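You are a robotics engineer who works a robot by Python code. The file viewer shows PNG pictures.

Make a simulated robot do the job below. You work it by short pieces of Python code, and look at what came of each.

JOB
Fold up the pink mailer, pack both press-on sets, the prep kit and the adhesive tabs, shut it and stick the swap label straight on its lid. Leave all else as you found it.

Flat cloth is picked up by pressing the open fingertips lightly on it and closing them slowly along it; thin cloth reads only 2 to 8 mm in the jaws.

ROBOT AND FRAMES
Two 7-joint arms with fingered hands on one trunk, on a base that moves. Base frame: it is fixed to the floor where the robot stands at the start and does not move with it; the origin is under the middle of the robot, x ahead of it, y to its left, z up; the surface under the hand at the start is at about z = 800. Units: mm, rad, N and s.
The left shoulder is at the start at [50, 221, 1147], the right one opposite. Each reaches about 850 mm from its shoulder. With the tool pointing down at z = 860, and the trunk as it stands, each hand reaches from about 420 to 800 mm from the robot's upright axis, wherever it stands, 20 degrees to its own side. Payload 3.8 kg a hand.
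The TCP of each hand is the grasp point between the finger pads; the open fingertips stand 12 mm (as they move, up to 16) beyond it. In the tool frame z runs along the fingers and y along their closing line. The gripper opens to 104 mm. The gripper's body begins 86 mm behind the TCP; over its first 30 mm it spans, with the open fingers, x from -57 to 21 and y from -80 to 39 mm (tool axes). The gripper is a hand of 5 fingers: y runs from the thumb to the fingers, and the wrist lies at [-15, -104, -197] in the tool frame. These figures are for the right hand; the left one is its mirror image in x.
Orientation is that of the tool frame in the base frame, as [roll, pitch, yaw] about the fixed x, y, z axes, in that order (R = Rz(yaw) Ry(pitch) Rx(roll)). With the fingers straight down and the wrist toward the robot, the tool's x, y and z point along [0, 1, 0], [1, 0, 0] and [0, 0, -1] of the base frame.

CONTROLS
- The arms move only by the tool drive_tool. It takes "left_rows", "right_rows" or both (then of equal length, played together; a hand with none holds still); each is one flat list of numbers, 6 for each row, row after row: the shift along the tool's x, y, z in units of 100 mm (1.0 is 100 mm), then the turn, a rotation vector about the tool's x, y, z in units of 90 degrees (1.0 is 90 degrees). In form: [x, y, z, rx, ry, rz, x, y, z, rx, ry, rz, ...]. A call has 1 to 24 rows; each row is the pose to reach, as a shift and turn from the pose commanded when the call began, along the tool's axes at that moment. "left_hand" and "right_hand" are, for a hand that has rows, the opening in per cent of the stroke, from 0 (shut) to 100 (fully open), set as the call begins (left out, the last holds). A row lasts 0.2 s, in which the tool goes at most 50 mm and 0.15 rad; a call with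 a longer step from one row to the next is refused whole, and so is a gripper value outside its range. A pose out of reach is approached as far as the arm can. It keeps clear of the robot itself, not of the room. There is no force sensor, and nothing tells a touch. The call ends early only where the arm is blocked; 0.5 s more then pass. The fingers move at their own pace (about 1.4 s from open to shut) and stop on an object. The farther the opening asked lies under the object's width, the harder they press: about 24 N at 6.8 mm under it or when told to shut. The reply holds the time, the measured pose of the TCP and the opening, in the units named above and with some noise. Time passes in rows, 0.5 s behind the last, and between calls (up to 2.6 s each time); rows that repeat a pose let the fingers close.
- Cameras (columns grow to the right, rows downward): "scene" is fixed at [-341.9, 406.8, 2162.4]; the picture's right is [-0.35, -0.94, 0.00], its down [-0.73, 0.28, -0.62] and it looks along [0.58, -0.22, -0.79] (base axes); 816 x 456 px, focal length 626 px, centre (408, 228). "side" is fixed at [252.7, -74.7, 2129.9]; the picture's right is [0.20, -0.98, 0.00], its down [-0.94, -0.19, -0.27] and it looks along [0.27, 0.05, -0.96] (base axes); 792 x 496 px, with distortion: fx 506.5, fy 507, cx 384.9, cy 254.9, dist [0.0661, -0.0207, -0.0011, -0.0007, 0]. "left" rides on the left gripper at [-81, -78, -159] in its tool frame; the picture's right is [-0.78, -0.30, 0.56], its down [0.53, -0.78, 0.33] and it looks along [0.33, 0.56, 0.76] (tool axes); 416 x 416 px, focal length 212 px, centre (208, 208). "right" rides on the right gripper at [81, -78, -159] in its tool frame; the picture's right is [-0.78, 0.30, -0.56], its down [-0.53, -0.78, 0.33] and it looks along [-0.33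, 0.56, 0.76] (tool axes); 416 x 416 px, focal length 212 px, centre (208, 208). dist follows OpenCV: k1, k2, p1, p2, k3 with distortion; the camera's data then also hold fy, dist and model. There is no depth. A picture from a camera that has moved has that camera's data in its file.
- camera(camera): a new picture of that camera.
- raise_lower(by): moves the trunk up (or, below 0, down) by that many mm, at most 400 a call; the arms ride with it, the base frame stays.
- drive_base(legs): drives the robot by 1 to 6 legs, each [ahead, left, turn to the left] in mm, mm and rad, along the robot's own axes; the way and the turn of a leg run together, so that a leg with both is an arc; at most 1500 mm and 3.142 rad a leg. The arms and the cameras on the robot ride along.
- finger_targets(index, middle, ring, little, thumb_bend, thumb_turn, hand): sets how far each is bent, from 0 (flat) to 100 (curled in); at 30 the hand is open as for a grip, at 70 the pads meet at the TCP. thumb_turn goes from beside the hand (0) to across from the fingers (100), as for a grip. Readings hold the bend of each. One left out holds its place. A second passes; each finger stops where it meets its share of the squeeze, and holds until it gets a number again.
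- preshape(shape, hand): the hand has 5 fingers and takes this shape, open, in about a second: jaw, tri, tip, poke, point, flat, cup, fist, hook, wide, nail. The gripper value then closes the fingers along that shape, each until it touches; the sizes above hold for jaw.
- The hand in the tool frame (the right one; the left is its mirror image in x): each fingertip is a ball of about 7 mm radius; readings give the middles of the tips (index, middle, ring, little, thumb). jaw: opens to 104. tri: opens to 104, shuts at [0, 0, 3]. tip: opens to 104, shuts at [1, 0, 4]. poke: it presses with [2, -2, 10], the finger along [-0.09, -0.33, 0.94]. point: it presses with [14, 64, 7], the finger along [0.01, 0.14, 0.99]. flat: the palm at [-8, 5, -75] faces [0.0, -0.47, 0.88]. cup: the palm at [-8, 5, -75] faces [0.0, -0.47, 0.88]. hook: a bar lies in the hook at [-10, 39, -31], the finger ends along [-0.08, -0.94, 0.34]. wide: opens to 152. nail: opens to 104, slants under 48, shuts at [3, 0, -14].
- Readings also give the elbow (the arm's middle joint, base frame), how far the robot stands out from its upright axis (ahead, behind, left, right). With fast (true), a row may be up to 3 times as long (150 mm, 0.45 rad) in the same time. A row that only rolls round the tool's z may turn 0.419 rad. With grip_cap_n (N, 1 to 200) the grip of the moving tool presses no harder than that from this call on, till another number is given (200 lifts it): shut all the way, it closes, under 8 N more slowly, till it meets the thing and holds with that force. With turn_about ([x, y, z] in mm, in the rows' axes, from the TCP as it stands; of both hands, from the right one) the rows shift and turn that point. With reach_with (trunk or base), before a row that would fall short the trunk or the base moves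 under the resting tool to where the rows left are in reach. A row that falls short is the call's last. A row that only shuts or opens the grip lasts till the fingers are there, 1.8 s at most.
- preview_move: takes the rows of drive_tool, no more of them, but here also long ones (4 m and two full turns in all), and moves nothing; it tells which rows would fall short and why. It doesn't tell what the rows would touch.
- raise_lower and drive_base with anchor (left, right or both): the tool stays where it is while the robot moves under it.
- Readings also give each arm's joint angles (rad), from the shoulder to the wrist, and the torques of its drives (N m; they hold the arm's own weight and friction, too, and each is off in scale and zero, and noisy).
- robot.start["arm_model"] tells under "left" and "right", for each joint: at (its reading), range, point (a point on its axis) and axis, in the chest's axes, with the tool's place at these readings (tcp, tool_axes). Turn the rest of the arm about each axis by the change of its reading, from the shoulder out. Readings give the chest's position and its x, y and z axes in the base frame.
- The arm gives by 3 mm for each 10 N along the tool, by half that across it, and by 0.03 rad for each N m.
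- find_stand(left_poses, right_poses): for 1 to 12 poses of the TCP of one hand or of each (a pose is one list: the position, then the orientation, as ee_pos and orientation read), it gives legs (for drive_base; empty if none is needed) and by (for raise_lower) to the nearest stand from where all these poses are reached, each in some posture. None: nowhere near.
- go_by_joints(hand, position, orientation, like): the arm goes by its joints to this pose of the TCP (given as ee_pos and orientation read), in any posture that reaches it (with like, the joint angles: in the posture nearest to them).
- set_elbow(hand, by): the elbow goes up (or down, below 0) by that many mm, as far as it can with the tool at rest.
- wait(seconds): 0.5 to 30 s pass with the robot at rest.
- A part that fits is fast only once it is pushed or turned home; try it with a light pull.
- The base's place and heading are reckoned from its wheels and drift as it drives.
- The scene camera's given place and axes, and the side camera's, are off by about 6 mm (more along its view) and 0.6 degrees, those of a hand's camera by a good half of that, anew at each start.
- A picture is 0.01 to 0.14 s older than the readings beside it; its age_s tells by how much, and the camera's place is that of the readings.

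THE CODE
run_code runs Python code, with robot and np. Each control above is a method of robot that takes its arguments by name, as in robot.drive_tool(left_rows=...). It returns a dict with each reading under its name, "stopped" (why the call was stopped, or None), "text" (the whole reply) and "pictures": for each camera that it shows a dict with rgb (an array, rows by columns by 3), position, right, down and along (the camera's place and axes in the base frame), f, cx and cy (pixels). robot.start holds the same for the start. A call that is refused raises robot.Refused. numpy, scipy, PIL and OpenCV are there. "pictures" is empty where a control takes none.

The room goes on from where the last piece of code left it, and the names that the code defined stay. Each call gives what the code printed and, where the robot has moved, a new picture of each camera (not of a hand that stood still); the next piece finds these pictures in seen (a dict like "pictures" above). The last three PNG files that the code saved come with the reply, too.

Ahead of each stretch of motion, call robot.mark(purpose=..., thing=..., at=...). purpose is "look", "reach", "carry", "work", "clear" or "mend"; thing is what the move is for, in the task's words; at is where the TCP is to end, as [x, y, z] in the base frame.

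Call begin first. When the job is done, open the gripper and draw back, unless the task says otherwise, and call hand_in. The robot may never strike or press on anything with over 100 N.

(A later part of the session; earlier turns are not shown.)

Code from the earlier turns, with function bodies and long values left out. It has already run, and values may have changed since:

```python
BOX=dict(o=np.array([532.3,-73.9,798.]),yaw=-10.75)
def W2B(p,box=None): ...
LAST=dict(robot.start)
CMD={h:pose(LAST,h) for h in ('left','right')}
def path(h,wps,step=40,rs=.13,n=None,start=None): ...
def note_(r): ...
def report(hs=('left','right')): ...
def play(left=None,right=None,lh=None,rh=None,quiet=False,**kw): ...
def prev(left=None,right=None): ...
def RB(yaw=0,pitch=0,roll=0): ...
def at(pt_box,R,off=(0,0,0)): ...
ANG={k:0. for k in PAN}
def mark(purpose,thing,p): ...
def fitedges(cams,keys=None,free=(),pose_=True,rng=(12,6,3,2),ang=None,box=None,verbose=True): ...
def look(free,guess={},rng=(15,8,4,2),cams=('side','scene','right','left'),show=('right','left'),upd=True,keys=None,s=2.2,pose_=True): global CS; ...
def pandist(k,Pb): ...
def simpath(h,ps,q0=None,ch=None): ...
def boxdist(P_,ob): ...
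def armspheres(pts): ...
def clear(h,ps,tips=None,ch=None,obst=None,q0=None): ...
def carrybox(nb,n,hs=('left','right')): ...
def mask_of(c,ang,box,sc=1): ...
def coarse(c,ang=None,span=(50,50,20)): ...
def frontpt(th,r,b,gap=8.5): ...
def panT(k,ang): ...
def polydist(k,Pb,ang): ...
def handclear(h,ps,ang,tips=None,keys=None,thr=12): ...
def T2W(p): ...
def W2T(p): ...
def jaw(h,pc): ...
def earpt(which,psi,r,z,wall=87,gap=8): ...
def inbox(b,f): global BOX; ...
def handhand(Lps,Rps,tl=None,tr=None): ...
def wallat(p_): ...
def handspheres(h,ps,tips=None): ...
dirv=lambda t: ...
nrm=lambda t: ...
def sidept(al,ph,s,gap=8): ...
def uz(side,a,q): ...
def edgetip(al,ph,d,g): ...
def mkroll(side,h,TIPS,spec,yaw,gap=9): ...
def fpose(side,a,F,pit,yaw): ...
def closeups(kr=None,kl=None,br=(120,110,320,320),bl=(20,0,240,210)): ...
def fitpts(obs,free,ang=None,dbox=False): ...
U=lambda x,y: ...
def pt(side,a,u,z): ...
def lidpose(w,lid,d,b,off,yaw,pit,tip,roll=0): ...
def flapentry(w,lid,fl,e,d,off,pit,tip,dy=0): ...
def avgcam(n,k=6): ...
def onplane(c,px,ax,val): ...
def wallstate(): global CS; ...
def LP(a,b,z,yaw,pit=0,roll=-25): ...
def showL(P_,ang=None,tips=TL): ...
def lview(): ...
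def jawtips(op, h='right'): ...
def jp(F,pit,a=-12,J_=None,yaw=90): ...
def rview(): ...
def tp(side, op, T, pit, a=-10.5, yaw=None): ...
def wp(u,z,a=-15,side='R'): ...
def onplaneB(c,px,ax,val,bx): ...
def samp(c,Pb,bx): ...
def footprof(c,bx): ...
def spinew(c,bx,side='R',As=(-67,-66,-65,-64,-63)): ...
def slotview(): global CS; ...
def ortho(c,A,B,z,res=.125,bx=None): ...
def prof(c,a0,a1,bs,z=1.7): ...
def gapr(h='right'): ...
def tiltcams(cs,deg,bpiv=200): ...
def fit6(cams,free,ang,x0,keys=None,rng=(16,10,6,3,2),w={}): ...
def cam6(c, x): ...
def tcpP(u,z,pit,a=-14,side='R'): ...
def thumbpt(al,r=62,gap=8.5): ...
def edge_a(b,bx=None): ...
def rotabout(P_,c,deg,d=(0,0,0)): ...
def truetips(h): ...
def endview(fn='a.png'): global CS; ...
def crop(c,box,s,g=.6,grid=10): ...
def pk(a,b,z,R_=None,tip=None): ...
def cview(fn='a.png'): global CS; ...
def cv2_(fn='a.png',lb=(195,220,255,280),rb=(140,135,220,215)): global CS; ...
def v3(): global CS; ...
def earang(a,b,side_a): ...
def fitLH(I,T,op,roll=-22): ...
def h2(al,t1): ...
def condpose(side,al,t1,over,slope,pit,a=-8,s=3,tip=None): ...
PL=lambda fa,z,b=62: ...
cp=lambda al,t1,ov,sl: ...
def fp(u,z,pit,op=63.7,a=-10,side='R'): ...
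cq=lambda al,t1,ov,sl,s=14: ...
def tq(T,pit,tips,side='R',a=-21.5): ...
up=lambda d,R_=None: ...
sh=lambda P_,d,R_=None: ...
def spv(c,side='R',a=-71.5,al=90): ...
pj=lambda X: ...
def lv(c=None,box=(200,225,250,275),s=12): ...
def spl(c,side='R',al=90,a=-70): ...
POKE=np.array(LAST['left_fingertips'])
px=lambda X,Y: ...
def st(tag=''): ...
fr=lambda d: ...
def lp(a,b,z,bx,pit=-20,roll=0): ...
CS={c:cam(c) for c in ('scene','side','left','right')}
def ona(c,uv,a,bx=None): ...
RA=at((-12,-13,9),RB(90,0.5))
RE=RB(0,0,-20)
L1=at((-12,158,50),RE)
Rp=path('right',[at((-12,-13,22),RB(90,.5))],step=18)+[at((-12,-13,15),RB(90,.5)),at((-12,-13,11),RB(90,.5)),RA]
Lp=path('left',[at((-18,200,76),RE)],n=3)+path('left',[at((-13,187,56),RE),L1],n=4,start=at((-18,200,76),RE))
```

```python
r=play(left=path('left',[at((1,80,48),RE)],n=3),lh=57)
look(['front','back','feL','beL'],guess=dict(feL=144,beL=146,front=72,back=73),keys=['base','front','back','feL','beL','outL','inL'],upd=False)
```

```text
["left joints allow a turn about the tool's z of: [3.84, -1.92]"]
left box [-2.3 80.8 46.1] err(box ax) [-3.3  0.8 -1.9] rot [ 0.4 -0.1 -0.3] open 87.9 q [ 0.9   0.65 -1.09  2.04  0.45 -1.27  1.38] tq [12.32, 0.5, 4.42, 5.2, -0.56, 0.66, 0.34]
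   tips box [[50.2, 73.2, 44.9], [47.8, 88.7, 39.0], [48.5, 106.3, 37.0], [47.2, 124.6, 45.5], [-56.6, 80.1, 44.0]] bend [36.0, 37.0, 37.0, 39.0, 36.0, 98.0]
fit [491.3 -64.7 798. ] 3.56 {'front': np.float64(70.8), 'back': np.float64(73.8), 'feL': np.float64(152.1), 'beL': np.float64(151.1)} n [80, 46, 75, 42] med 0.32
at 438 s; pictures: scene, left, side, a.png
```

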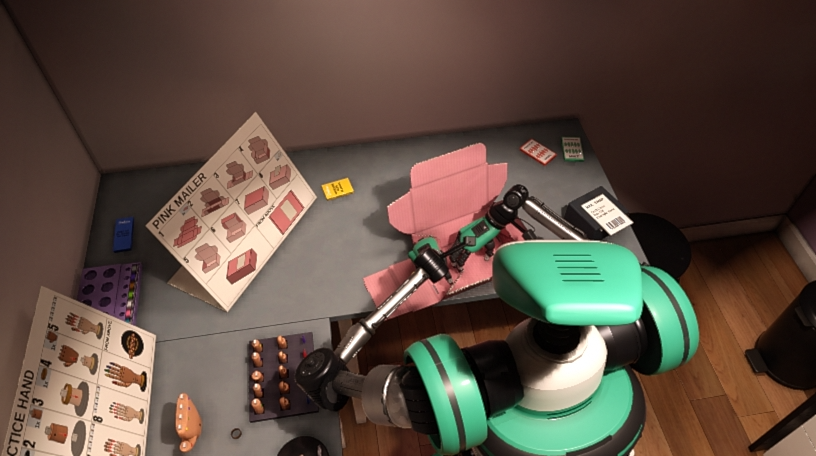

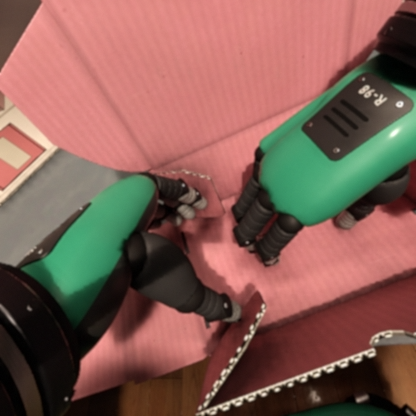

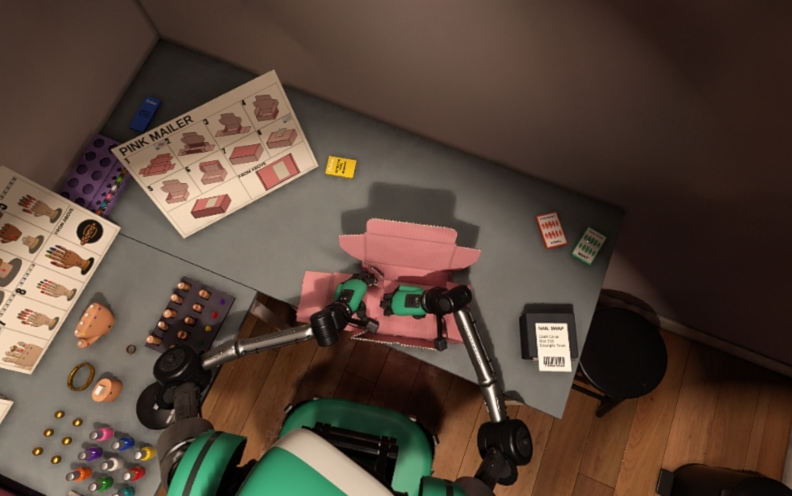

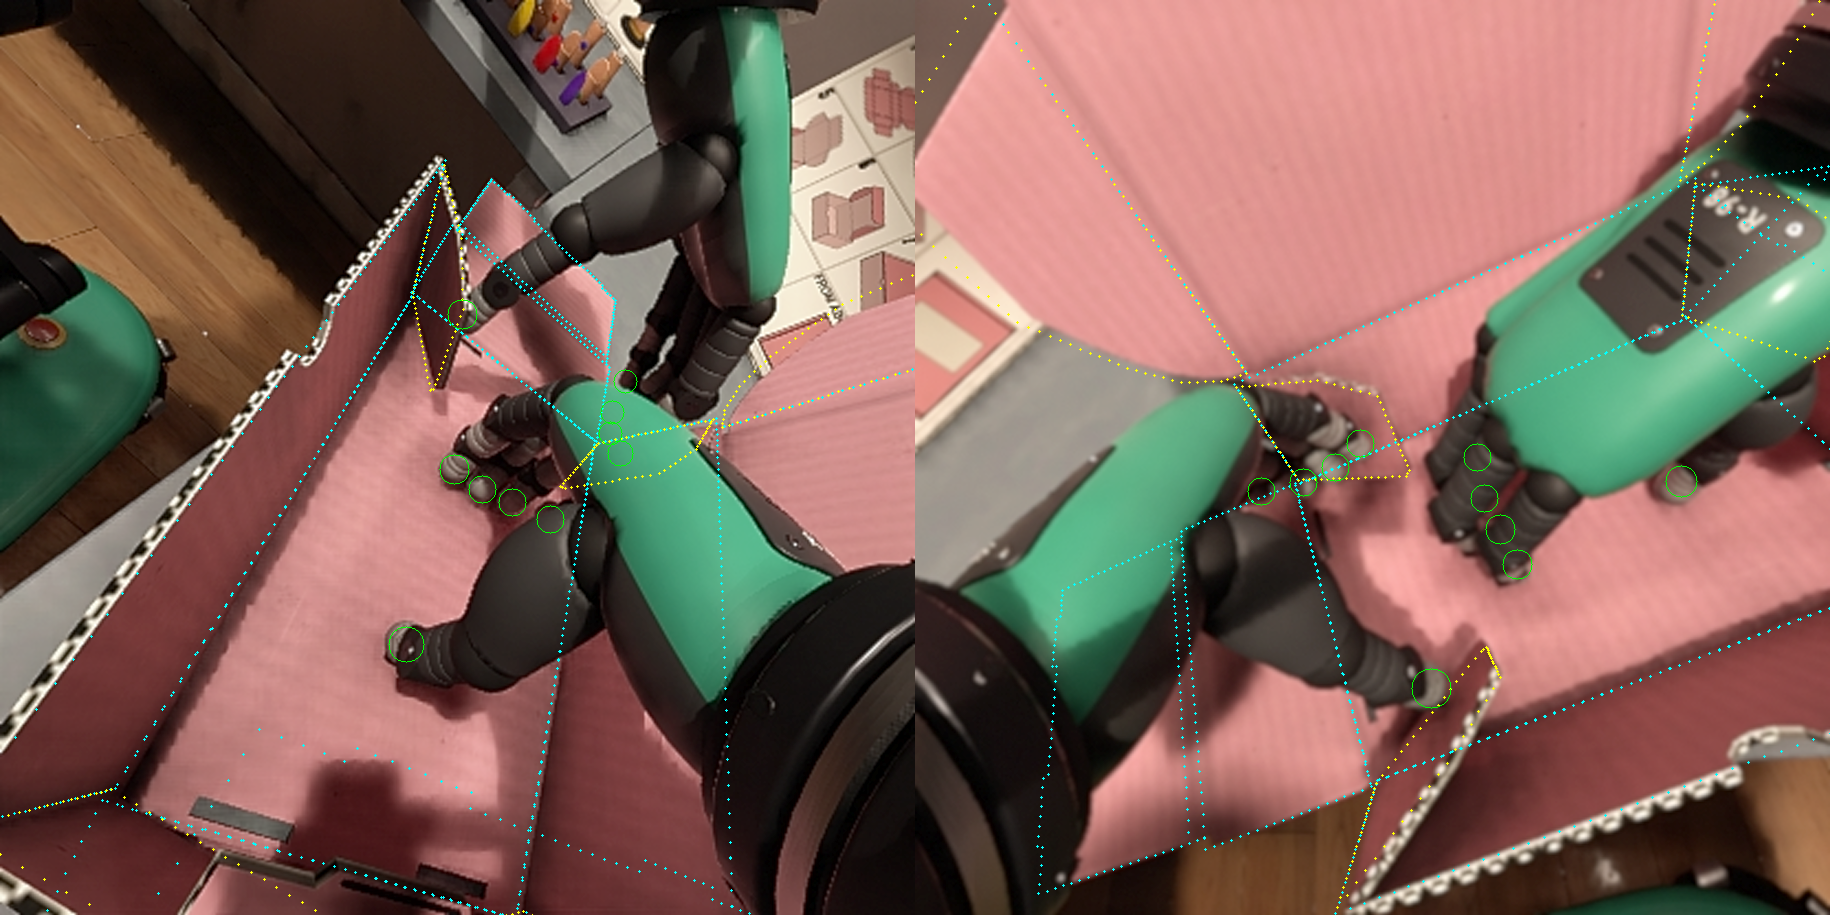

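```python
BOX.update(o=np.array([491.2,-64.8,798.]),yaw=3.6)
print([ (b,round(edge_a(b,BOX),1)) for b in (230,250,268,290,310)])
FLI=np.array([-11,81.,-10.6])
TLx=np.array([FLI,[8.5,-4.4,-47.1],[24.8,-6.2,-55.2],[36.6,-9.2,-61.9],[0,-42,6]])
RUL=RB(-50,12,15)
q0=edgetip(0,0,27,48); print(q0)
P1=at((-2,165,58),RE); P2=at((-62,262,48),RB(-42,6,4),FLI)
ret=path('left',[at((0,112,52),RE)+(16,),P1+(24,)])
go1=path('left',[P2],start=P1,step=35,rs=.14)
go2=path('left',[at((-84,284,14),RB(-50,9,12),FLI)+(30,),at((-76,284,-29),RUL,FLI)+(24,),at(uz('L',-56,q0-[0,6]),RUL,FLI)+(18,)],start=P2)
print(len(ret),len(go1),len(go2),W2B(P2[0]).round())
o=clear('left',ret+go1+go2,tips=TLx)
A1={**ANG,'feL':83,'beL':83,'front':84,'back':81}
print([handclear('left',P_,A1,TLx,thr=10) for P_ in go1[-1:]+go2])
lift=[]
for al,ph,a_,yw,pit,rl in [(0,0,-55,50,12,-15),(8,0,-55,52,12,-15),(18,1,-53,58,12,-12),(30,8,-50,68,12,-8),(42,18,-48,78,12,-4),(50,28,-47,86,13,0)]:
    q=edgetip(al,ph,29,46)+[1,3] if al+ph<46 else sidept(al,ph,49)
    lift.append(at(uz('L',a_,q),RB(-yw,pit,-rl),FLI)); print(q.round(),handclear('left',lift[-1],{**A1,'outL':al,'spL':ph/2,'inL':ph/2},TLx,thr=8))
Ll=path('left',lift,step=16,rs=.1,start=go2[-1]); o2=clear('left',Ll,tips=TLx,q0=o[-1][0])
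POKR=POKE*[-1,1,1]
for yw in (0,10,25):
    An=at((0,-8,12.5),RB(yw,0),POKR[0]); pp=path('right',[sh(CMD['right'],(0,0,40)),sh(An,(0,0,35)),An]); o3=clear('right',pp,tips=POKR); print(yw,handclear('right',An,A1,POKR,thr=25))
```

```text
[(230, np.float64(-45.3)), (250, np.float64(-40.2)), (268, np.float64(-35.6)), (290, np.float64(-30.0)), (310, np.float64(-24.9))]
[-138.87863223  -25.41795514]
5 6 6 [-113.  324.   30.]
left n 17 ikerr 0.0 q [ 1.39  1.55 -2.1   2.2  -0.32 -0.21  1.12] elbow [  74.  513. 1123.] min elbow z 980 {('display', 'hand'): (34, 14, 13), ('sidetable', 'hand'): (21, 13, 45), ('table', 'hand'): (9, 16, 18)}
[{}, {}, {}, {}, {}, {}, {'inL': (7.2, 20)}]
[-136.  -23.] {'inL': (-1.4, 20)}
[-134.   -2.] {'inL': (-1.8, 20)}
[-128.   25.] {'inL': (-3.8, 20)}
[-110.   61.] {'inL': (-1.0, 20)}
[-90.  94.] {'inL': (-1.1, 18)}
[-68. 110.] {'inL': (-1.0, 18)}
left n 11 ikerr 0.0 q [ 1.47  1.32 -1.59  1.89  2.27 -0.88 -1.24] elbow [ 148.  497. 1122.] min elbow z 1122 {('sidetable', 'hand'): (44, 0, 45), ('table', 'hand'): (7, 1, 18)}
right n 14 ikerr 0.0 q [ 0.52  0.41 -0.68  2.    0.16 -1.51  0.71] elbow [ 171. -318.  900.] min elbow z 900 {('table', 'hand'): (4, 13, 18)}
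0 {'base': (2.7, 18), 'front': (23.0, 38), 'inR': (20.9, 37)}
right n 13 ikerr 0.0 q [ 0.52  0.45 -0.65  2.    0.29 -1.42  0.55] elbow [ 170. -332.  905.] min elbow z 905 {('table', 'hand'): (4, 12, 18)}
10 {'base': (2.7, 18), 'front': (24.9, 38)}
right n 11 ikerr 0.0 q [ 0.53  0.51 -0.62  1.97  0.51 -1.32  0.28] elbow [ 172. -347.  914.] min elbow z 914 {('table', 'hand'): (4, 10, 18)}
25 {'base': (2.7, 18), 'back': (22.1, 8), 'lid': (20.3, 8)}
at 438 s; pictures: none, as the robot has not moved
```

```python
def trial(yw0,pit0,rl0,pitl=(12,12,12,12,13)):
    RU_=RB(-yw0,pit0,rl0); P2=at((-62,262,48),RB(-yw0+8,pit0-4,rl0-8),FLI)
    g=path('left',[P2],start=P1,step=35,rs=.14)+path('left',[at((-84,284,14),RB(-yw0,pit0-2,rl0-3),FLI)+(30,),at((-76,284,-29),RU_,FLI)+(24,),at(uz('L',-56,q0-[0,6]),RU_,FLI)+(18,)],start=P2)
    lf=[]
    for (al,ph,a_,f),pit in zip([(8,0,-55,.05),(18,1,-53,.2),(30,8,-50,.45),(42,18,-48,.75),(50,28,-47,1)],pitl):
        q=edgetip(al,ph,29,46)+[1,3] if al+ph<46 else sidept(al,ph,49)
        lf.append(at(uz('L',a_,q),RB(-(yw0+(86-yw0)*f),pit,rl0*(1-f)),FLI))
    l=path('left',lf,step=16,rs=.1,start=g[-1]); o=clear('left',ret+g+l,tips=TLx)
    print('  q5',[round(x[0][4],1) for x in o[8:]]); print('  q6',[round(x[0][5],2) for x in o[8:]]); print('  elz',[round(x[3][3][2]) for x in o[8:]])
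    return g,l
for v in ((50,12,15),(50,12,0),(50,12,-10),(70,12,0),(70,12,-12)):
    print(v); trial(*v)
```

```text
(50, 12, 15)
left n 29 ikerr 0.0 q [ 1.4   1.32 -1.5   1.89  2.24 -0.9  -1.22] elbow [ 146.  497. 1117.] min elbow z 980 {('display', 'hand'): (34, 15, 13), ('sidetable', 'hand'): (20, 14, 45), ('table', 'hand'): (7, 19, 18)}
  q5 [np.float64(0.6), np.float64(0.6), np.float64(0.6), np.float64(0.5), np.float64(0.4), np.float64(0.1), np.float64(-0.1), np.float64(-0.5), np.float64(-0.4), np.float64(-0.3), np.float64(-0.0), np.float64(0.3), np.float64(0.9), np.float64(1.4), np.float64(1.7), np.float64(1.9), np.float64(2.0), np.float64(2.1), np.float64(2.1), np.float64(2.2), np.float64(2.2)]
  q6 [np.float64(-0.72), np.float64(-0.6), np.float64(-0.46), np.float64(-0.33), np.float64(-0.2), np.float64(-0.12), np.float64(-0.12), np.float64(-0.14), np.float64(-0.17), np.float64(-0.21), np.float64(-0.19), np.float64(-0.18), np.float64(-0.16), np.float64(-0.21), np.float64(-0.3), np.float64(-0.39), np.float64(-0.49), np.float64(-0.59), np.float64(-0.7), np.float64(-0.8), np.float64(-0.9)]
  elz [1099, 1127, 1155, 1182, 1183, 1173, 1150, 1134, 1128, 1122, 1127, 1131, 1135, 1138, 1137, 1136, 1134, 1131, 1128, 1122, 1117]
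(50, 12, 0)
left n 28 ikerr 0.0 q [ 1.15  1.3  -1.22  1.89  2.17 -0.94 -1.18] elbow [ 142.  496. 1100.] min elbow z 980 {('display', 'hand'): (14, 14, 13), ('sidetable', 'hand'): (7, 14, 10), ('table', 'hand'): (7, 18, 18)}
  q5 [np.float64(0.9), np.float64(1.2), np.float64(1.6), np.float64(2.0), np.float64(2.2), np.float64(2.4), np.float64(2.6), np.float64(2.2), np.float64(1.8), np.float64(1.8), np.float64(1.9), np.float64(2.0), np.float64(2.0), np.float64(2.1), np.float64(2.1), np.float64(2.1), np.float64(2.1), np.float64(2.1), np.float64(2.2), np.float64(2.2)]
  q6 [np.float64(-0.49), np.float64(-0.35), np.float64(-0.24), np.float64(-0.21), np.float64(-0.21), np.float64(-0.16), np.float64(-0.12), np.float64(-0.1), np.float64(-0.11), np.float64(-0.15), np.float64(-0.19), np.float64(-0.27), np.float64(-0.35), np.float64(-0.43), np.float64(-0.51), np.float64(-0.6), np.float64(-0.69), np.float64(-0.78), np.float64(-0.86), np.float64(-0.94)]
  elz [1124, 1152, 1179, 1176, 1166, 1151, 1136, 1127, 1118, 1124, 1130, 1133, 1134, 1132, 1130, 1126, 1121, 1116, 1108, 1100]
(50, 12, -10)
left n 28 ikerr 0.0 q [ 1.12  1.3  -1.19  1.89  2.16 -0.95 -1.17] elbow [ 142.  496. 1098.] min elbow z 980 {('display', 'hand'): (0, 14, 13), ('sidetable', 'hand'): (-6, 14, 10), ('table', 'hand'): (7, 18, 18)}
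  q5 [np.float64(1.2), np.float64(1.6), np.float64(2.2), np.float64(2.3), np.float64(2.5), np.float64(2.6), np.float64(2.7), np.float64(2.5), np.float64(2.4), np.float64(2.3), np.float64(2.3), np.float64(2.2), np.float64(2.2), np.float64(2.2), np.float64(2.2), np.float64(2.2), np.float64(2.2), np.float64(2.2), np.float64(2.2), np.float64(2.2)]
  q6 [np.float64(-0.42), np.float64(-0.33), np.float64(-0.35), np.float64(-0.36), np.float64(-0.37), np.float64(-0.33), np.float64(-0.29), np.float64(-0.28), np.float64(-0.26), np.float64(-0.29), np.float64(-0.32), np.float64(-0.39), np.float64(-0.46), np.float64(-0.53), np.float64(-0.6), np.float64(-0.67), np.float64(-0.75), np.float64(-0.82), np.float64(-0.89), np.float64(-0.95)]
  elz [1124, 1149, 1165, 1162, 1156, 1143, 1130, 1120, 1111, 1118, 1123, 1126, 1127, 1126, 1124, 1121, 1116, 1112, 1105, 1098]
(70, 12, 0)
left n 30 ikerr 0.0 q [ 0.99  1.28 -1.05  1.89  2.12 -0.98 -1.15] elbow [ 139.  495. 1088.] min elbow z 980 {('display', 'hand'): (-9, 16, 12), ('sidetable', 'hand'): (3, 15, 33), ('table', 'hand'): (1, 18, 8)}
  q5 [np.float64(1.2), np.float64(1.5), np.float64(1.8), np.float64(2.0), np.float64(2.2), np.float64(2.3), np.float64(2.4), np.float64(2.4), np.float64(2.4), np.float64(2.4), np.float64(2.3), np.float64(2.3), np.float64(2.3), np.float64(2.2), np.float64(2.2), np.float64(2.2), np.float64(2.2), np.float64(2.2), np.float64(2.1), np.float64(2.1), np.float64(2.1), np.float64(2.1)]
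  q6 [np.float64(-0.58), np.float64(-0.51), np.float64(-0.51), np.float64(-0.56), np.float64(-0.64), np.float64(-0.64), np.float64(-0.63), np.float64(-0.6), np.float64(-0.57), np.float64(-0.57), np.float64(-0.56), np.float64(-0.58), np.float64(-0.6), np.float64(-0.64), np.float64(-0.68), np.float64(-0.72), np.float64(-0.76), np.float64(-0.8), np.float64(-0.85), np.float64(-0.9), np.float64(-0.94), np.float64(-0.98)]
  elz [1094, 1110, 1123, 1133, 1140, 1138, 1132, 1120, 1108, 1098, 1088, 1095, 1101, 1104, 1106, 1106, 1105, 1104, 1101, 1099, 1093, 1088]
(70, 12, -12)
left n 30 ikerr 0.0 q [ 0.91  1.27 -0.95  1.89  2.09 -1.   -1.14] elbow [ 138.  493. 1080.] min elbow z 980 {('display', 'hand'): (-20, 16, 12), ('sidetable', 'hand'): (-9, 17, 10), ('table', 'hand'): (-12, 18, 8)}
  q5 [np.float64(1.4), np.float64(1.7), np.float64(2.0), np.float64(2.2), np.float64(2.3), np.float64(2.3), np.float64(2.4), np.float64(2.4), np.float64(2.4), np.float64(2.3), np.float64(2.3), np.float64(2.3), np.float64(2.3), np.float64(2.3), np.float64(2.2), np.float64(2.2), np.float64(2.2), np.float64(2.2), np.float64(2.1), np.float64(2.1), np.float64(2.1), np.float64(2.1)]
  q6 [np.float64(-0.57), np.float64(-0.56), np.float64(-0.61), np.float64(-0.71), np.float64(-0.83), np.float64(-0.85), np.float64(-0.85), np.float64(-0.82), np.float64(-0.8), np.float64(-0.79), np.float64(-0.79), np.float64(-0.8), np.float64(-0.81), np.float64(-0.83), np.float64(-0.85), np.float64(-0.87), np.float64(-0.89), np.float64(-0.92), np.float64(-0.94), np.float64(-0.97), np.float64(-0.99), np.float64(-1.0)]
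  elz [1092, 1104, 1112, 1116, 1118, 1115, 1109, 1097, 1084, 1075, 1066, 1073, 1079, 1084, 1087, 1089, 1090, 1090, 1089, 1088, 1084, 1080]
at 438 s; pictures: none, as the robot has not moved
```

```python
P2=at((-62,262,52),RB(-42,6,8),FLI)
go1=path('left',[P2],start=P1,step=35,rs=.13)
An=at((0,-8,12.5),RB(10,0),POKR[0])
mark('clear','left ears',P2)
Rup=path('right',[sh(CMD['right'],(0,0,26))+(14,),sh(An,(0,-4,52),RB(45,0))+(30,)],rs=.4)
Rup=path('right',[sh(CMD['right'],(0,0,24))+(14,),sh(An,(0,0,48))+(30,)],rs=.38)
print(len(Rup),[handclear('right',P_,{**ANG,'front':84,'back':81},thr=8) for P_ in Rup])
print(handhand(go1,Rup))
r=play(left=ret+go1,right=[CMD['right']]*4+Rup,lh=45,rh=36)
print(LAST['left_elbow'],LAST['right_elbow'])
look(['front','back','feL','beL','lid'],guess=dict(feL=83,beL=83,front=83,back=80),keys=['base','front','back','lid','feL','beL','outL','inL','flL'])
```

```text
6 [{'base': (7.8, 23)}, {}, {}, {}, {}, {}]
60
Traceback (most recent call last):
  File "code295", line 9, in <module>
    r=play(left=ret+go1,right=[CMD['right']]*4+Rup,lh=45,rh=36)
  File "code11", line 64, in play
    r=note_(robot.drive_tool(**a))
            ~~~~~~~~~~~~~~~~^^^^^
Refused: row 7 steps farther than a row can; nothing moved
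at 438 s; pictures: scene, side
```

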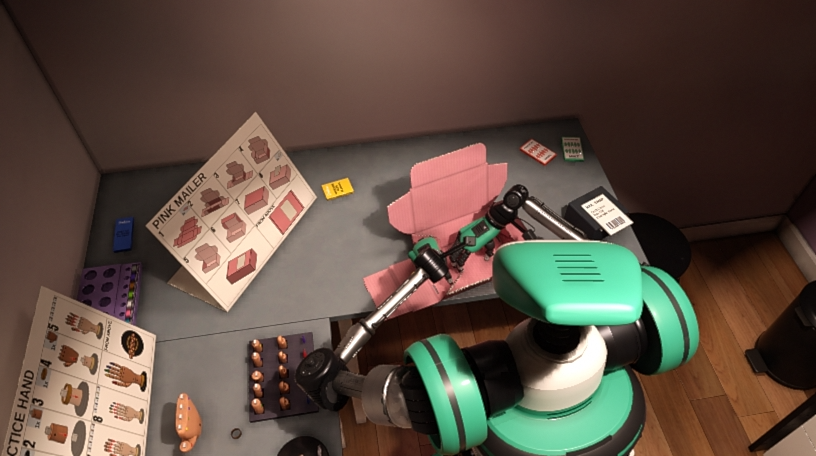

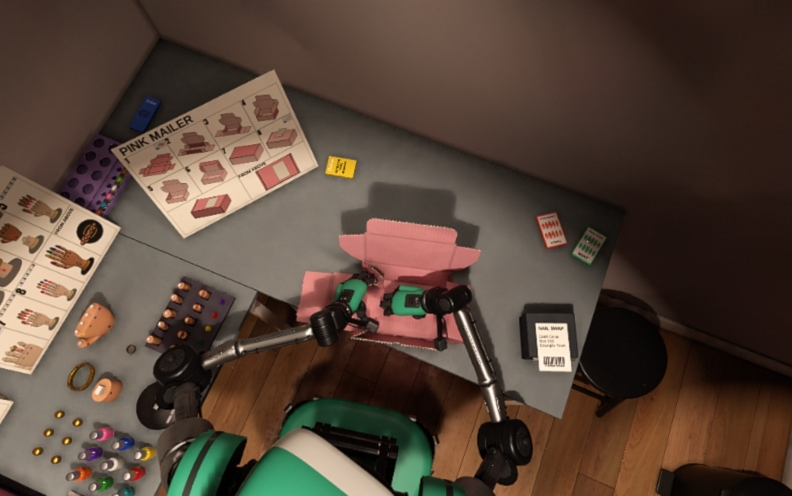

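```python
Rup=path('right',[sh(CMD['right'],(0,0,24))+(14,),sh(An,(0,0,48))+(30,)],rs=.145)
go1=path('left',[P2],start=P1,n=9)
print(len(Rup),[handclear('right',P_,{**ANG,'front':84,'back':81},thr=8) for P_ in Rup])
r=play(left=ret+go1,right=[CMD['right']]*4+Rup,lh=45)
print(LAST['left_elbow'],LAST['right_elbow'])
look(['front','back','feL','beL','lid'],guess=dict(feL=83,beL=83,front=83,back=80),keys=['base','front','back','lid','feL','beL','outL','inL','flL'])
```

```text
12 [{}, {}, {}, {}, {}, {}, {}, {}, {}, {}, {}, {}]
["left joints allow a turn about the tool's z of: [0.0, 0.0]", "right joints allow a turn about the tool's z of: [0.873, -3.665]"]
left box [-112.9  327.6   35.8] err(box ax) [-0.9  2.4  1.1] rot [0.2 0.1 0.1] open 68.2 q [ 0.64  1.8  -1.09  2.48  0.64 -0.38  0.56] tq [4.65, 8.52, 3.36, 3.09, -0.33, 0.59, 0.41]
   tips box [[-86.2, 295.7, 35.2], [-74.5, 308.5, 37.5], [-65.1, 319.9, 43.8], [-54.3, 328.8, 59.1], [-142.7, 355.6, 28.8]] bend [44.0, 44.0, 44.0, 44.0, 44.0, 99.0]
right box [-0.8 -9.5 63.1] err(box ax) [ 0.   0.3 -0.8] rot [ 1.5 -0.2  0.3] open 64.0 q [ 0.57  0.44 -0.6   2.07  0.35 -1.53  0.54] tq [9.75, 0.45, 5.34, 5.1, -0.31, 0.64, -0.1]
   tips box [[36.5, 4.1, 59.5], [39.1, -14.3, 59.0], [42.3, -28.6, 62.7], [41.0, -44.5, 73.5], [-40.3, -16.1, 59.9]] bend [45.0, 45.0, 46.0, 48.0, 46.0, 99.0]
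[42.6, 510.5, 1191.0] [189.3, -325.9, 910.9]
fit [491.7 -63.7 798. ] 3.59 {'front': np.float64(85.6), 'back': np.float64(71.7), 'feL': np.float64(73.4), 'beL': np.float64(80.3), 'lid': np.float64(3.2)} n [101, 82, 70, 56] med 0.33
at 442 s; pictures: scene, right, left, side, a.png
```

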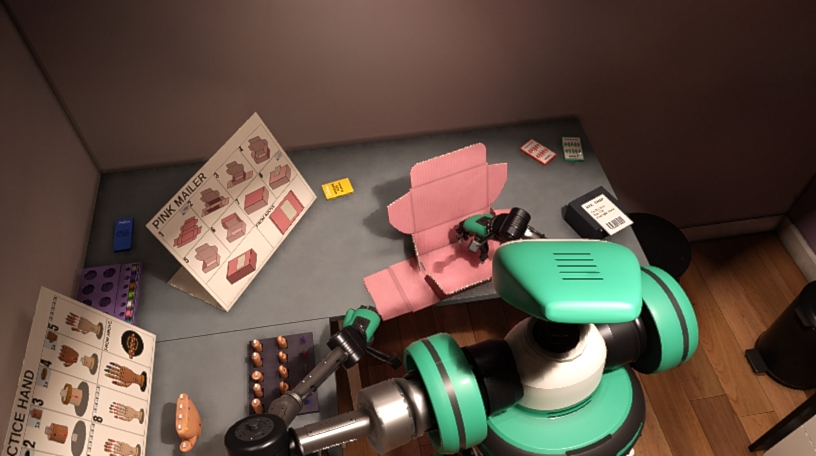

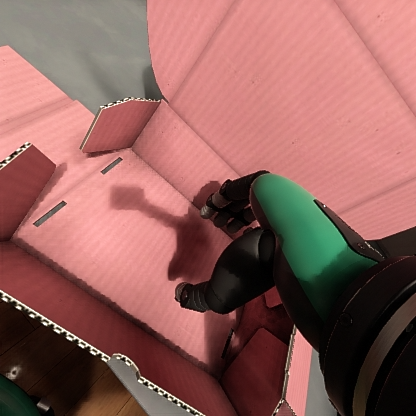

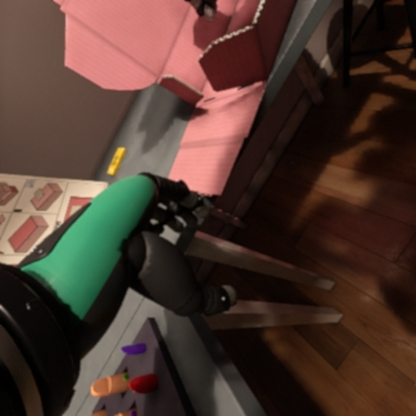

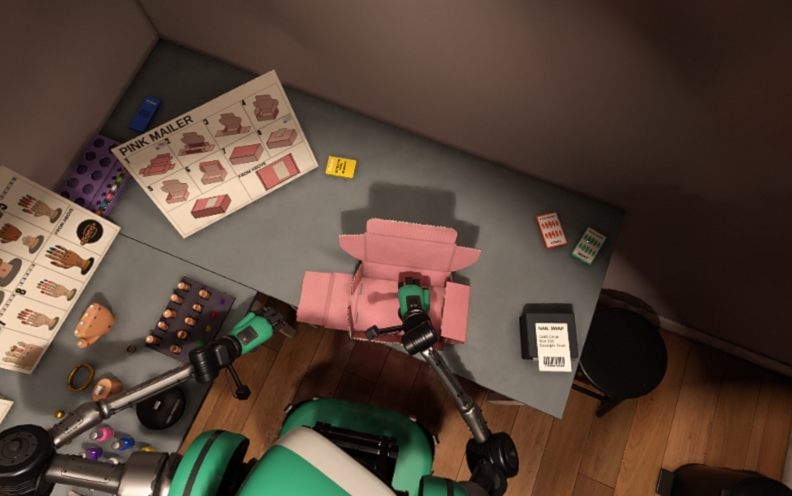

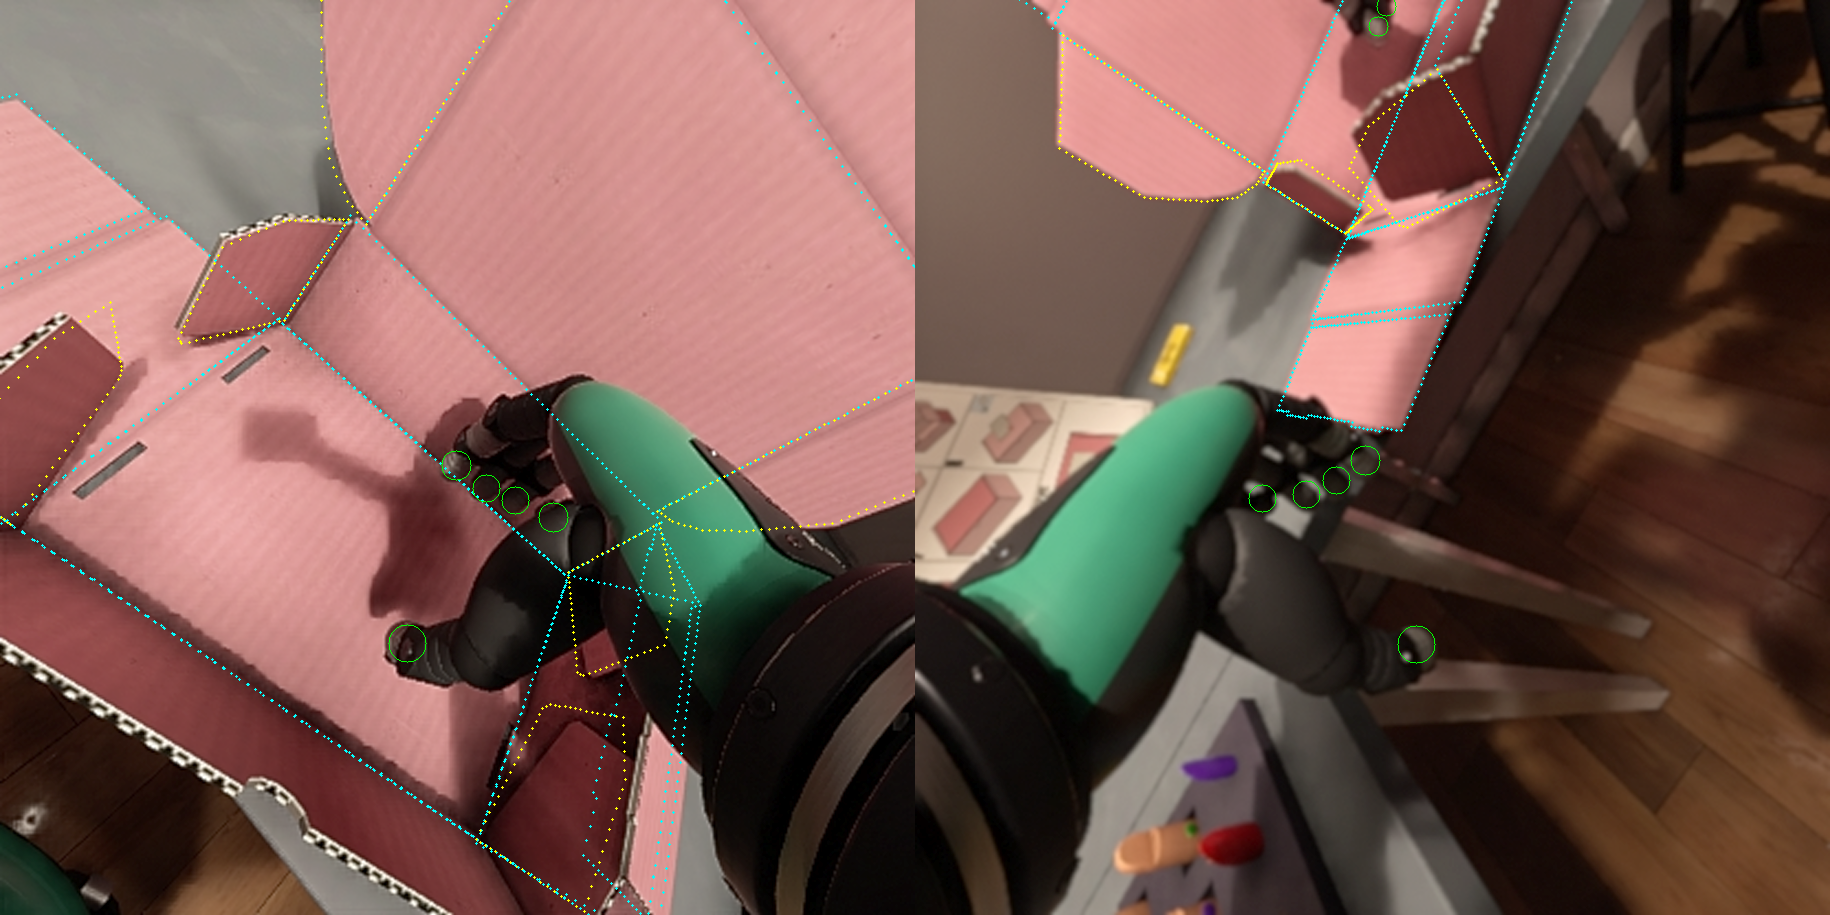

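```python
nb,na=fitedges(list(CS.values()),free=['front','back','feL','beL','lid'],ang={**ANG,'front':72,'feL':80},rng=(6,4,2),keys=['base','front','back','lid','feL','beL','outL','inL','flL']); BOX.update(nb); ANG.update(na)
mark('reach','left side wall',at(uz('L',-56,q0-[0,6]),RUL,FLI))
note_(robot.finger_targets(index=12,middle=100,ring=100,little=100,hand='left')); print(LAST['left_fingertips'],LAST['left_bend'])
note_(robot.preshape(shape='poke',hand='right')); print(LAST['right_fingertips'])
TLx=np.array(LAST['left_fingertips']); FLI=TLx[0]; POKR=np.array(LAST['right_fingertips'])
go2=path('left',[at((-78,282,14),RB(-48,9,12),FLI)+(24,),at((-74,282,-29),RUL,FLI)+(20,),at(uz('L',-56,q0-[0,6]),RUL,FLI)+(16,)])
o=clear('left',go2,tips=TLx); print([handclear('left',P_,ANG,TLx,thr=10) for P_ in go2]); print([x[0][3].round(2) for x in o])
An=at((0,-8,12.5),RB(10,0),POKR[0]); print(W2B(An[0]+POKR@An[1].T).round(1))
prev(left=go2);
```

```text
fit [492.5 -63.7 798. ] 3.79 {'front': np.float64(70.0), 'back': np.float64(71.8), 'feL': np.float64(75.4), 'beL': np.float64(80.3), 'lid': np.float64(3.0)} n [110, 93, 66, 74] med 0.33
[[-9.3, 81.1, -10.4], [10.1, -1.1, -10.5], [27.1, -2.3, -11.8], [38.9, 2.8, -12.8], [-0.2, -41.4, 2.9]] [12.0, 76.0, 76.0, 72.0, 46.0, 99.0]
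[[2.1, 7.0, 5.1], [-9.8, -4.2, -42.1], [-25.1, -6.9, -49.1], [-38.8, -7.7, -55.7], [11.0, 1.3, -37.8]]
left n 7 ikerr 0.0 q [ 1.19  1.56 -1.9   2.2  -0.36 -0.21  1.15] elbow [  73.  513. 1124.] min elbow z 1124 {('display', 'hand'): (35, 4, 13), ('sidetable', 'hand'): (21, 2, 33), ('table', 'hand'): (9, 6, 18)}
[{}, {}, {'inL': (5.8, 18)}, {}, {}, {}, {'inL': (8.4, 20)}]
[np.float64(2.43), np.float64(2.38), np.float64(2.33), np.float64(2.27), np.float64(2.22), np.float64(2.21), np.float64(2.2)]
[[ -0.   -8.   12.5]
 [ -9.  -21.7  59.7]
 [ -9.  -37.2  66.7]
 [ -7.4 -50.8  73.3]
 [ -7.2  -0.2  55.4]]
every row is in reach
at 445 s; pictures: scene, right, left, side
```

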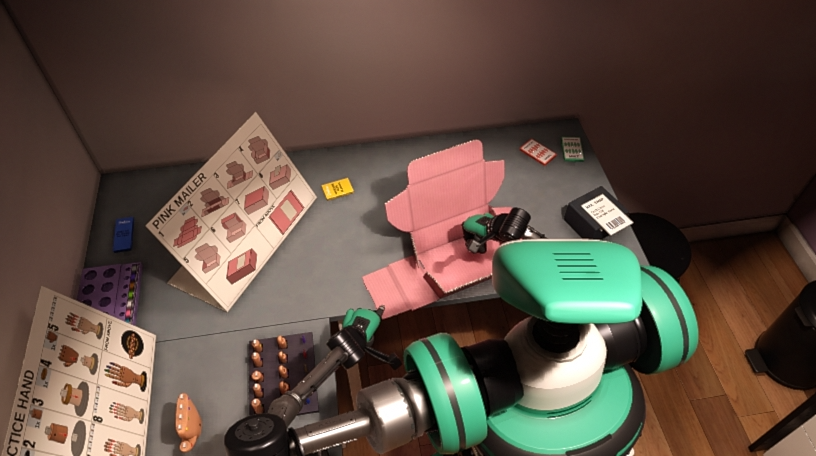

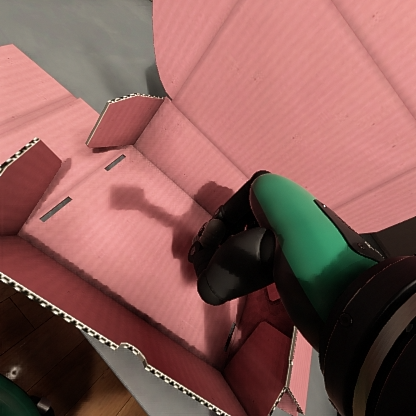

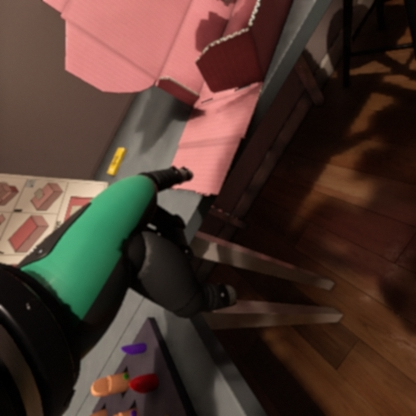

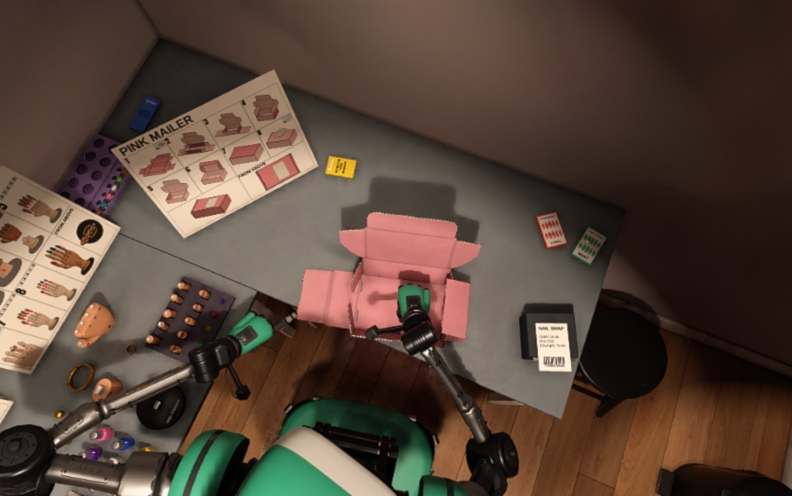

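```python
nb,na=look(['front','back','feL','beL','lid'],guess=dict(back=69),keys=['base','front','back','lid','feL','beL','outL','inL','flL'],rng=(12,8,4,2))
print([ (b,round(edge_a(b,BOX),1)) for b in (230,250,268,290,310)]); report()
```

```text
fit [498.7 -62.5 798. ] 4.04 {'front': np.float64(70.1), 'back': np.float64(69.8), 'feL': np.float64(76.3), 'beL': np.float64(80.7), 'lid': np.float64(3.6)} n [116, 94, 69, 80] med 0.32
[(230, np.float64(-50.8)), (250, np.float64(-45.6)), (268, np.float64(-40.8)), (290, np.float64(-35.0)), (310, np.float64(-29.7))]
left box [-118.2  326.9   35.9] err(box ax) [-1.   2.6  1.2] rot [0.2 0.1 0.1] open 111.0 q [ 0.64  1.8  -1.09  2.48  0.64 -0.38  0.56] tq [4.07, 8.45, 3.49, 2.4, -0.38, 0.49, 0.31]
   tips box [[-65.6, 263.6, 53.6], [-131.6, 345.1, 80.3], [-125.2, 356.8, 84.7], [-117.6, 362.3, 75.0], [-147.8, 355.1, 28.9]] bend [12.0, 93.0, 93.0, 86.0, 56.0, 98.0]
right box [ -8.5 -11.2  63.1] err(box ax) [ 0.   0.3 -0.8] rot [ 1.5 -0.2  0.3] open 0.1 q [ 0.57  0.44 -0.6   2.07  0.35 -1.53  0.54] tq [9.82, 1.0, 5.48, 5.04, -0.29, 0.54, -0.09]
   tips box [[-1.9, -7.8, 58.1], [-11.2, -22.7, 104.9], [-11.3, -38.4, 111.5], [-9.7, -52.2, 117.7], [-9.3, -1.1, 101.2]] bend [66.0, 90.0, 91.0, 92.0, 100.0, 94.0]
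at 445 s; pictures: a.png
```

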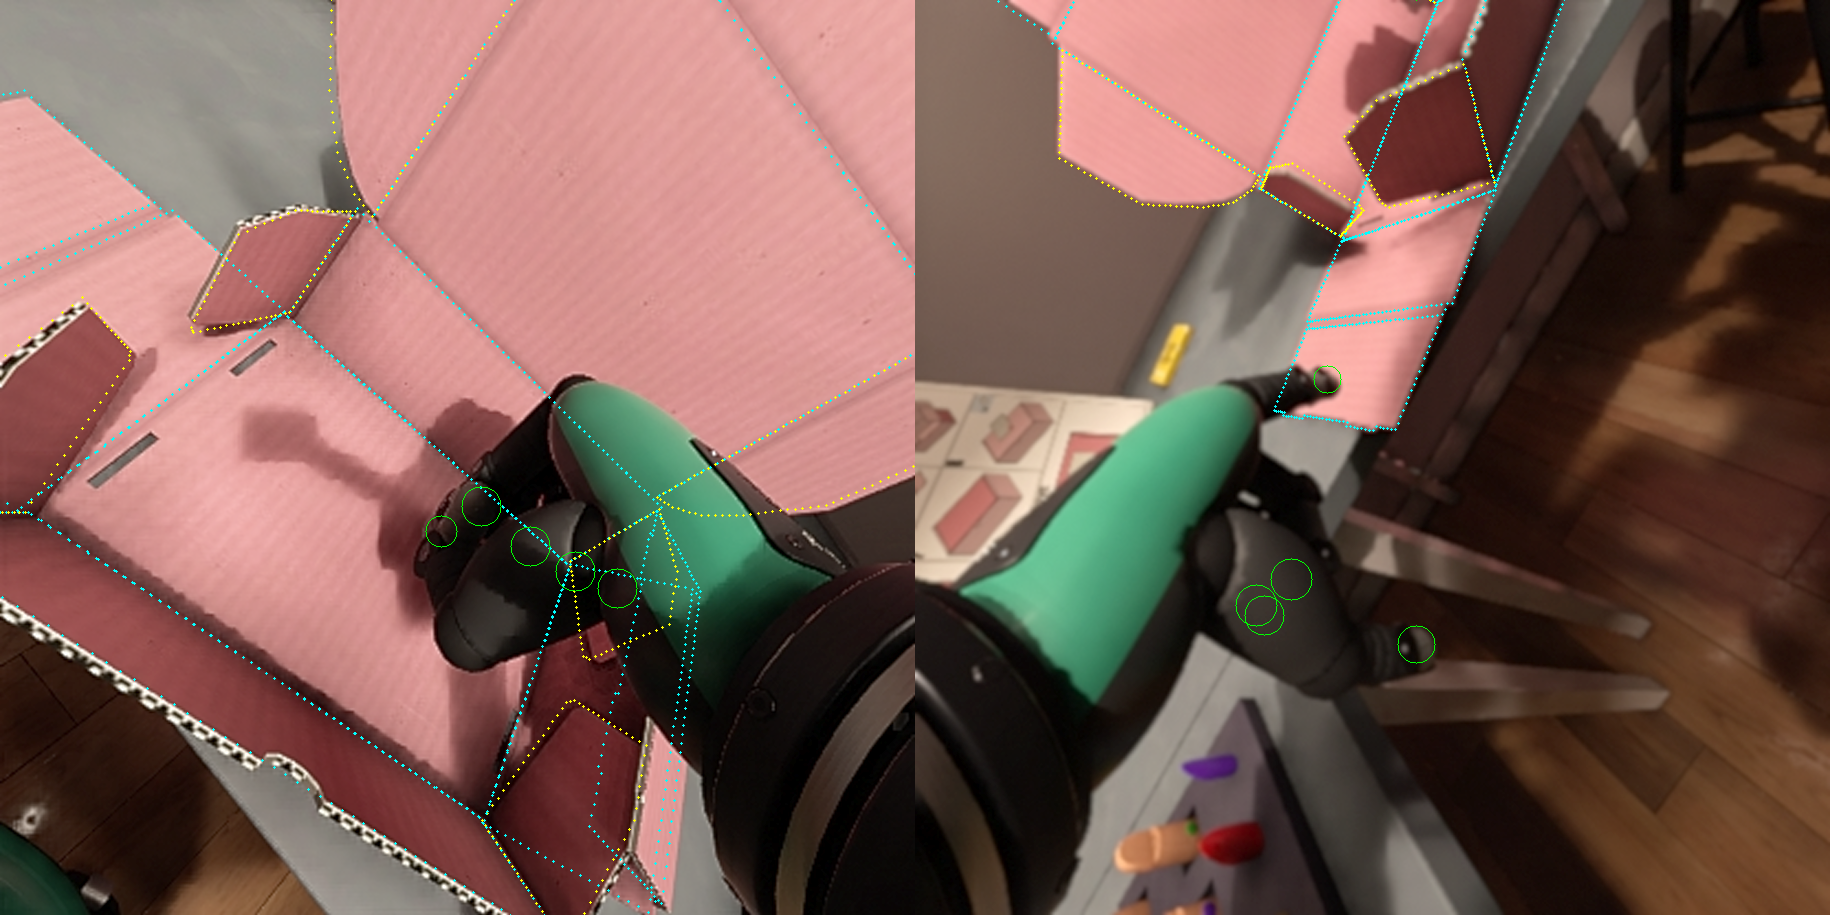

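```python
TLx=np.array(LAST['left_fingertips']); FLI=TLx[0]; POKR=np.array(LAST['right_fingertips'])
RAn=RB(10,10); An=at((-4,-8,12.5),RAn,POKR[0])
Rp=path('right',[sh(An,(0,0,8))],step=14)+[sh(An,(0,0,2)),sh(An,(0,0,-3)),sh(An,(0,0,-7))]
go2=path('left',[at((-84,286,16),RB(-48,9,12),FLI)+(22,),at((-78,284,-29),RUL,FLI)+(18,),at(uz('L',-58,q0-[0,6]),RUL,FLI)+(14,)])
o=clear('left',go2,tips=TLx); print([handclear('left',P_,ANG,TLx,thr=10) for P_ in go2],len(Rp))
mark('reach','left side wall',go2[-1])
r=play(left=go2,right=Rp); print(LAST['left_elbow'],LAST['left_fingertips'][0])
look(['front','back'],keys=['base','front','back','lid','feL','beL','outL','inL','flL'],rng=(6,4,2))
```

```text
left n 8 ikerr 0.0 q [ 1.25  1.55 -1.96  2.19 -0.34 -0.21  1.14] elbow [  74.  513. 1123.] min elbow z 1123 {('display', 'hand'): (35, 5, 13), ('sidetable', 'hand'): (17, 3, 33), ('table', 'hand'): (6, 7, 18)}
[{}, {}, {}, {}, {}, {}, {}, {'inL': (9.6, 20)}] 6
["left joints allow a turn about the tool's z of: [0.0, -2.618]", "right joints allow a turn about the tool's z of: [1.571, -3.84]"]
left box [-99.5 332.1 -57. ] err(box ax) [-3.2  4.  -1. ] rot [ 0.4  0.4 -0.3] open 111.0 q [ 1.26  1.56 -1.96  2.19 -0.3  -0.19  1.09] tq [5.01, 5.69, 3.66, 3.98, -0.38, -0.02, 0.32]
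   tips box [[-61.4, 261.0, -33.1], [-115.1, 344.0, -2.4], [-106.6, 354.8, 7.2], [-102.5, 363.9, 6.4], [-122.7, 364.8, -67.7]] bend [12.0, 100.0, 100.0, 96.0, 56.0, 98.0]
right box [-10.3 -12.3  14. ] err(box ax) [ 1.  -0.9  4.7] rot [ 1.6 -0.5  0. ] open 0.1 q [ 0.36  0.51 -0.63  2.1   0.15 -1.2   0.6 ] tq [2.69, 1.52, 0.11, 1.84, 1.04, -0.23, -0.14]
   tips box [[-12.6, -10.2, 11.3], [-21.2, -23.7, 59.4], [-23.9, -41.6, 65.5], [-22.4, -54.3, 71.7], [-22.4, -9.7, 53.6]] bend [71.0, 93.0, 95.0, 96.0, 100.0, 100.0]
[73.4, 512.4, 1122.5] [-8.7, 83.0, -10.8]
fit [499.7 -63.  798. ] 4.05 {'front': np.float64(69.6), 'back': np.float64(69.9)} n [116, 84, 58, 61] med 0.36
at 447 s; pictures: scene, right, left, side, a.png
```

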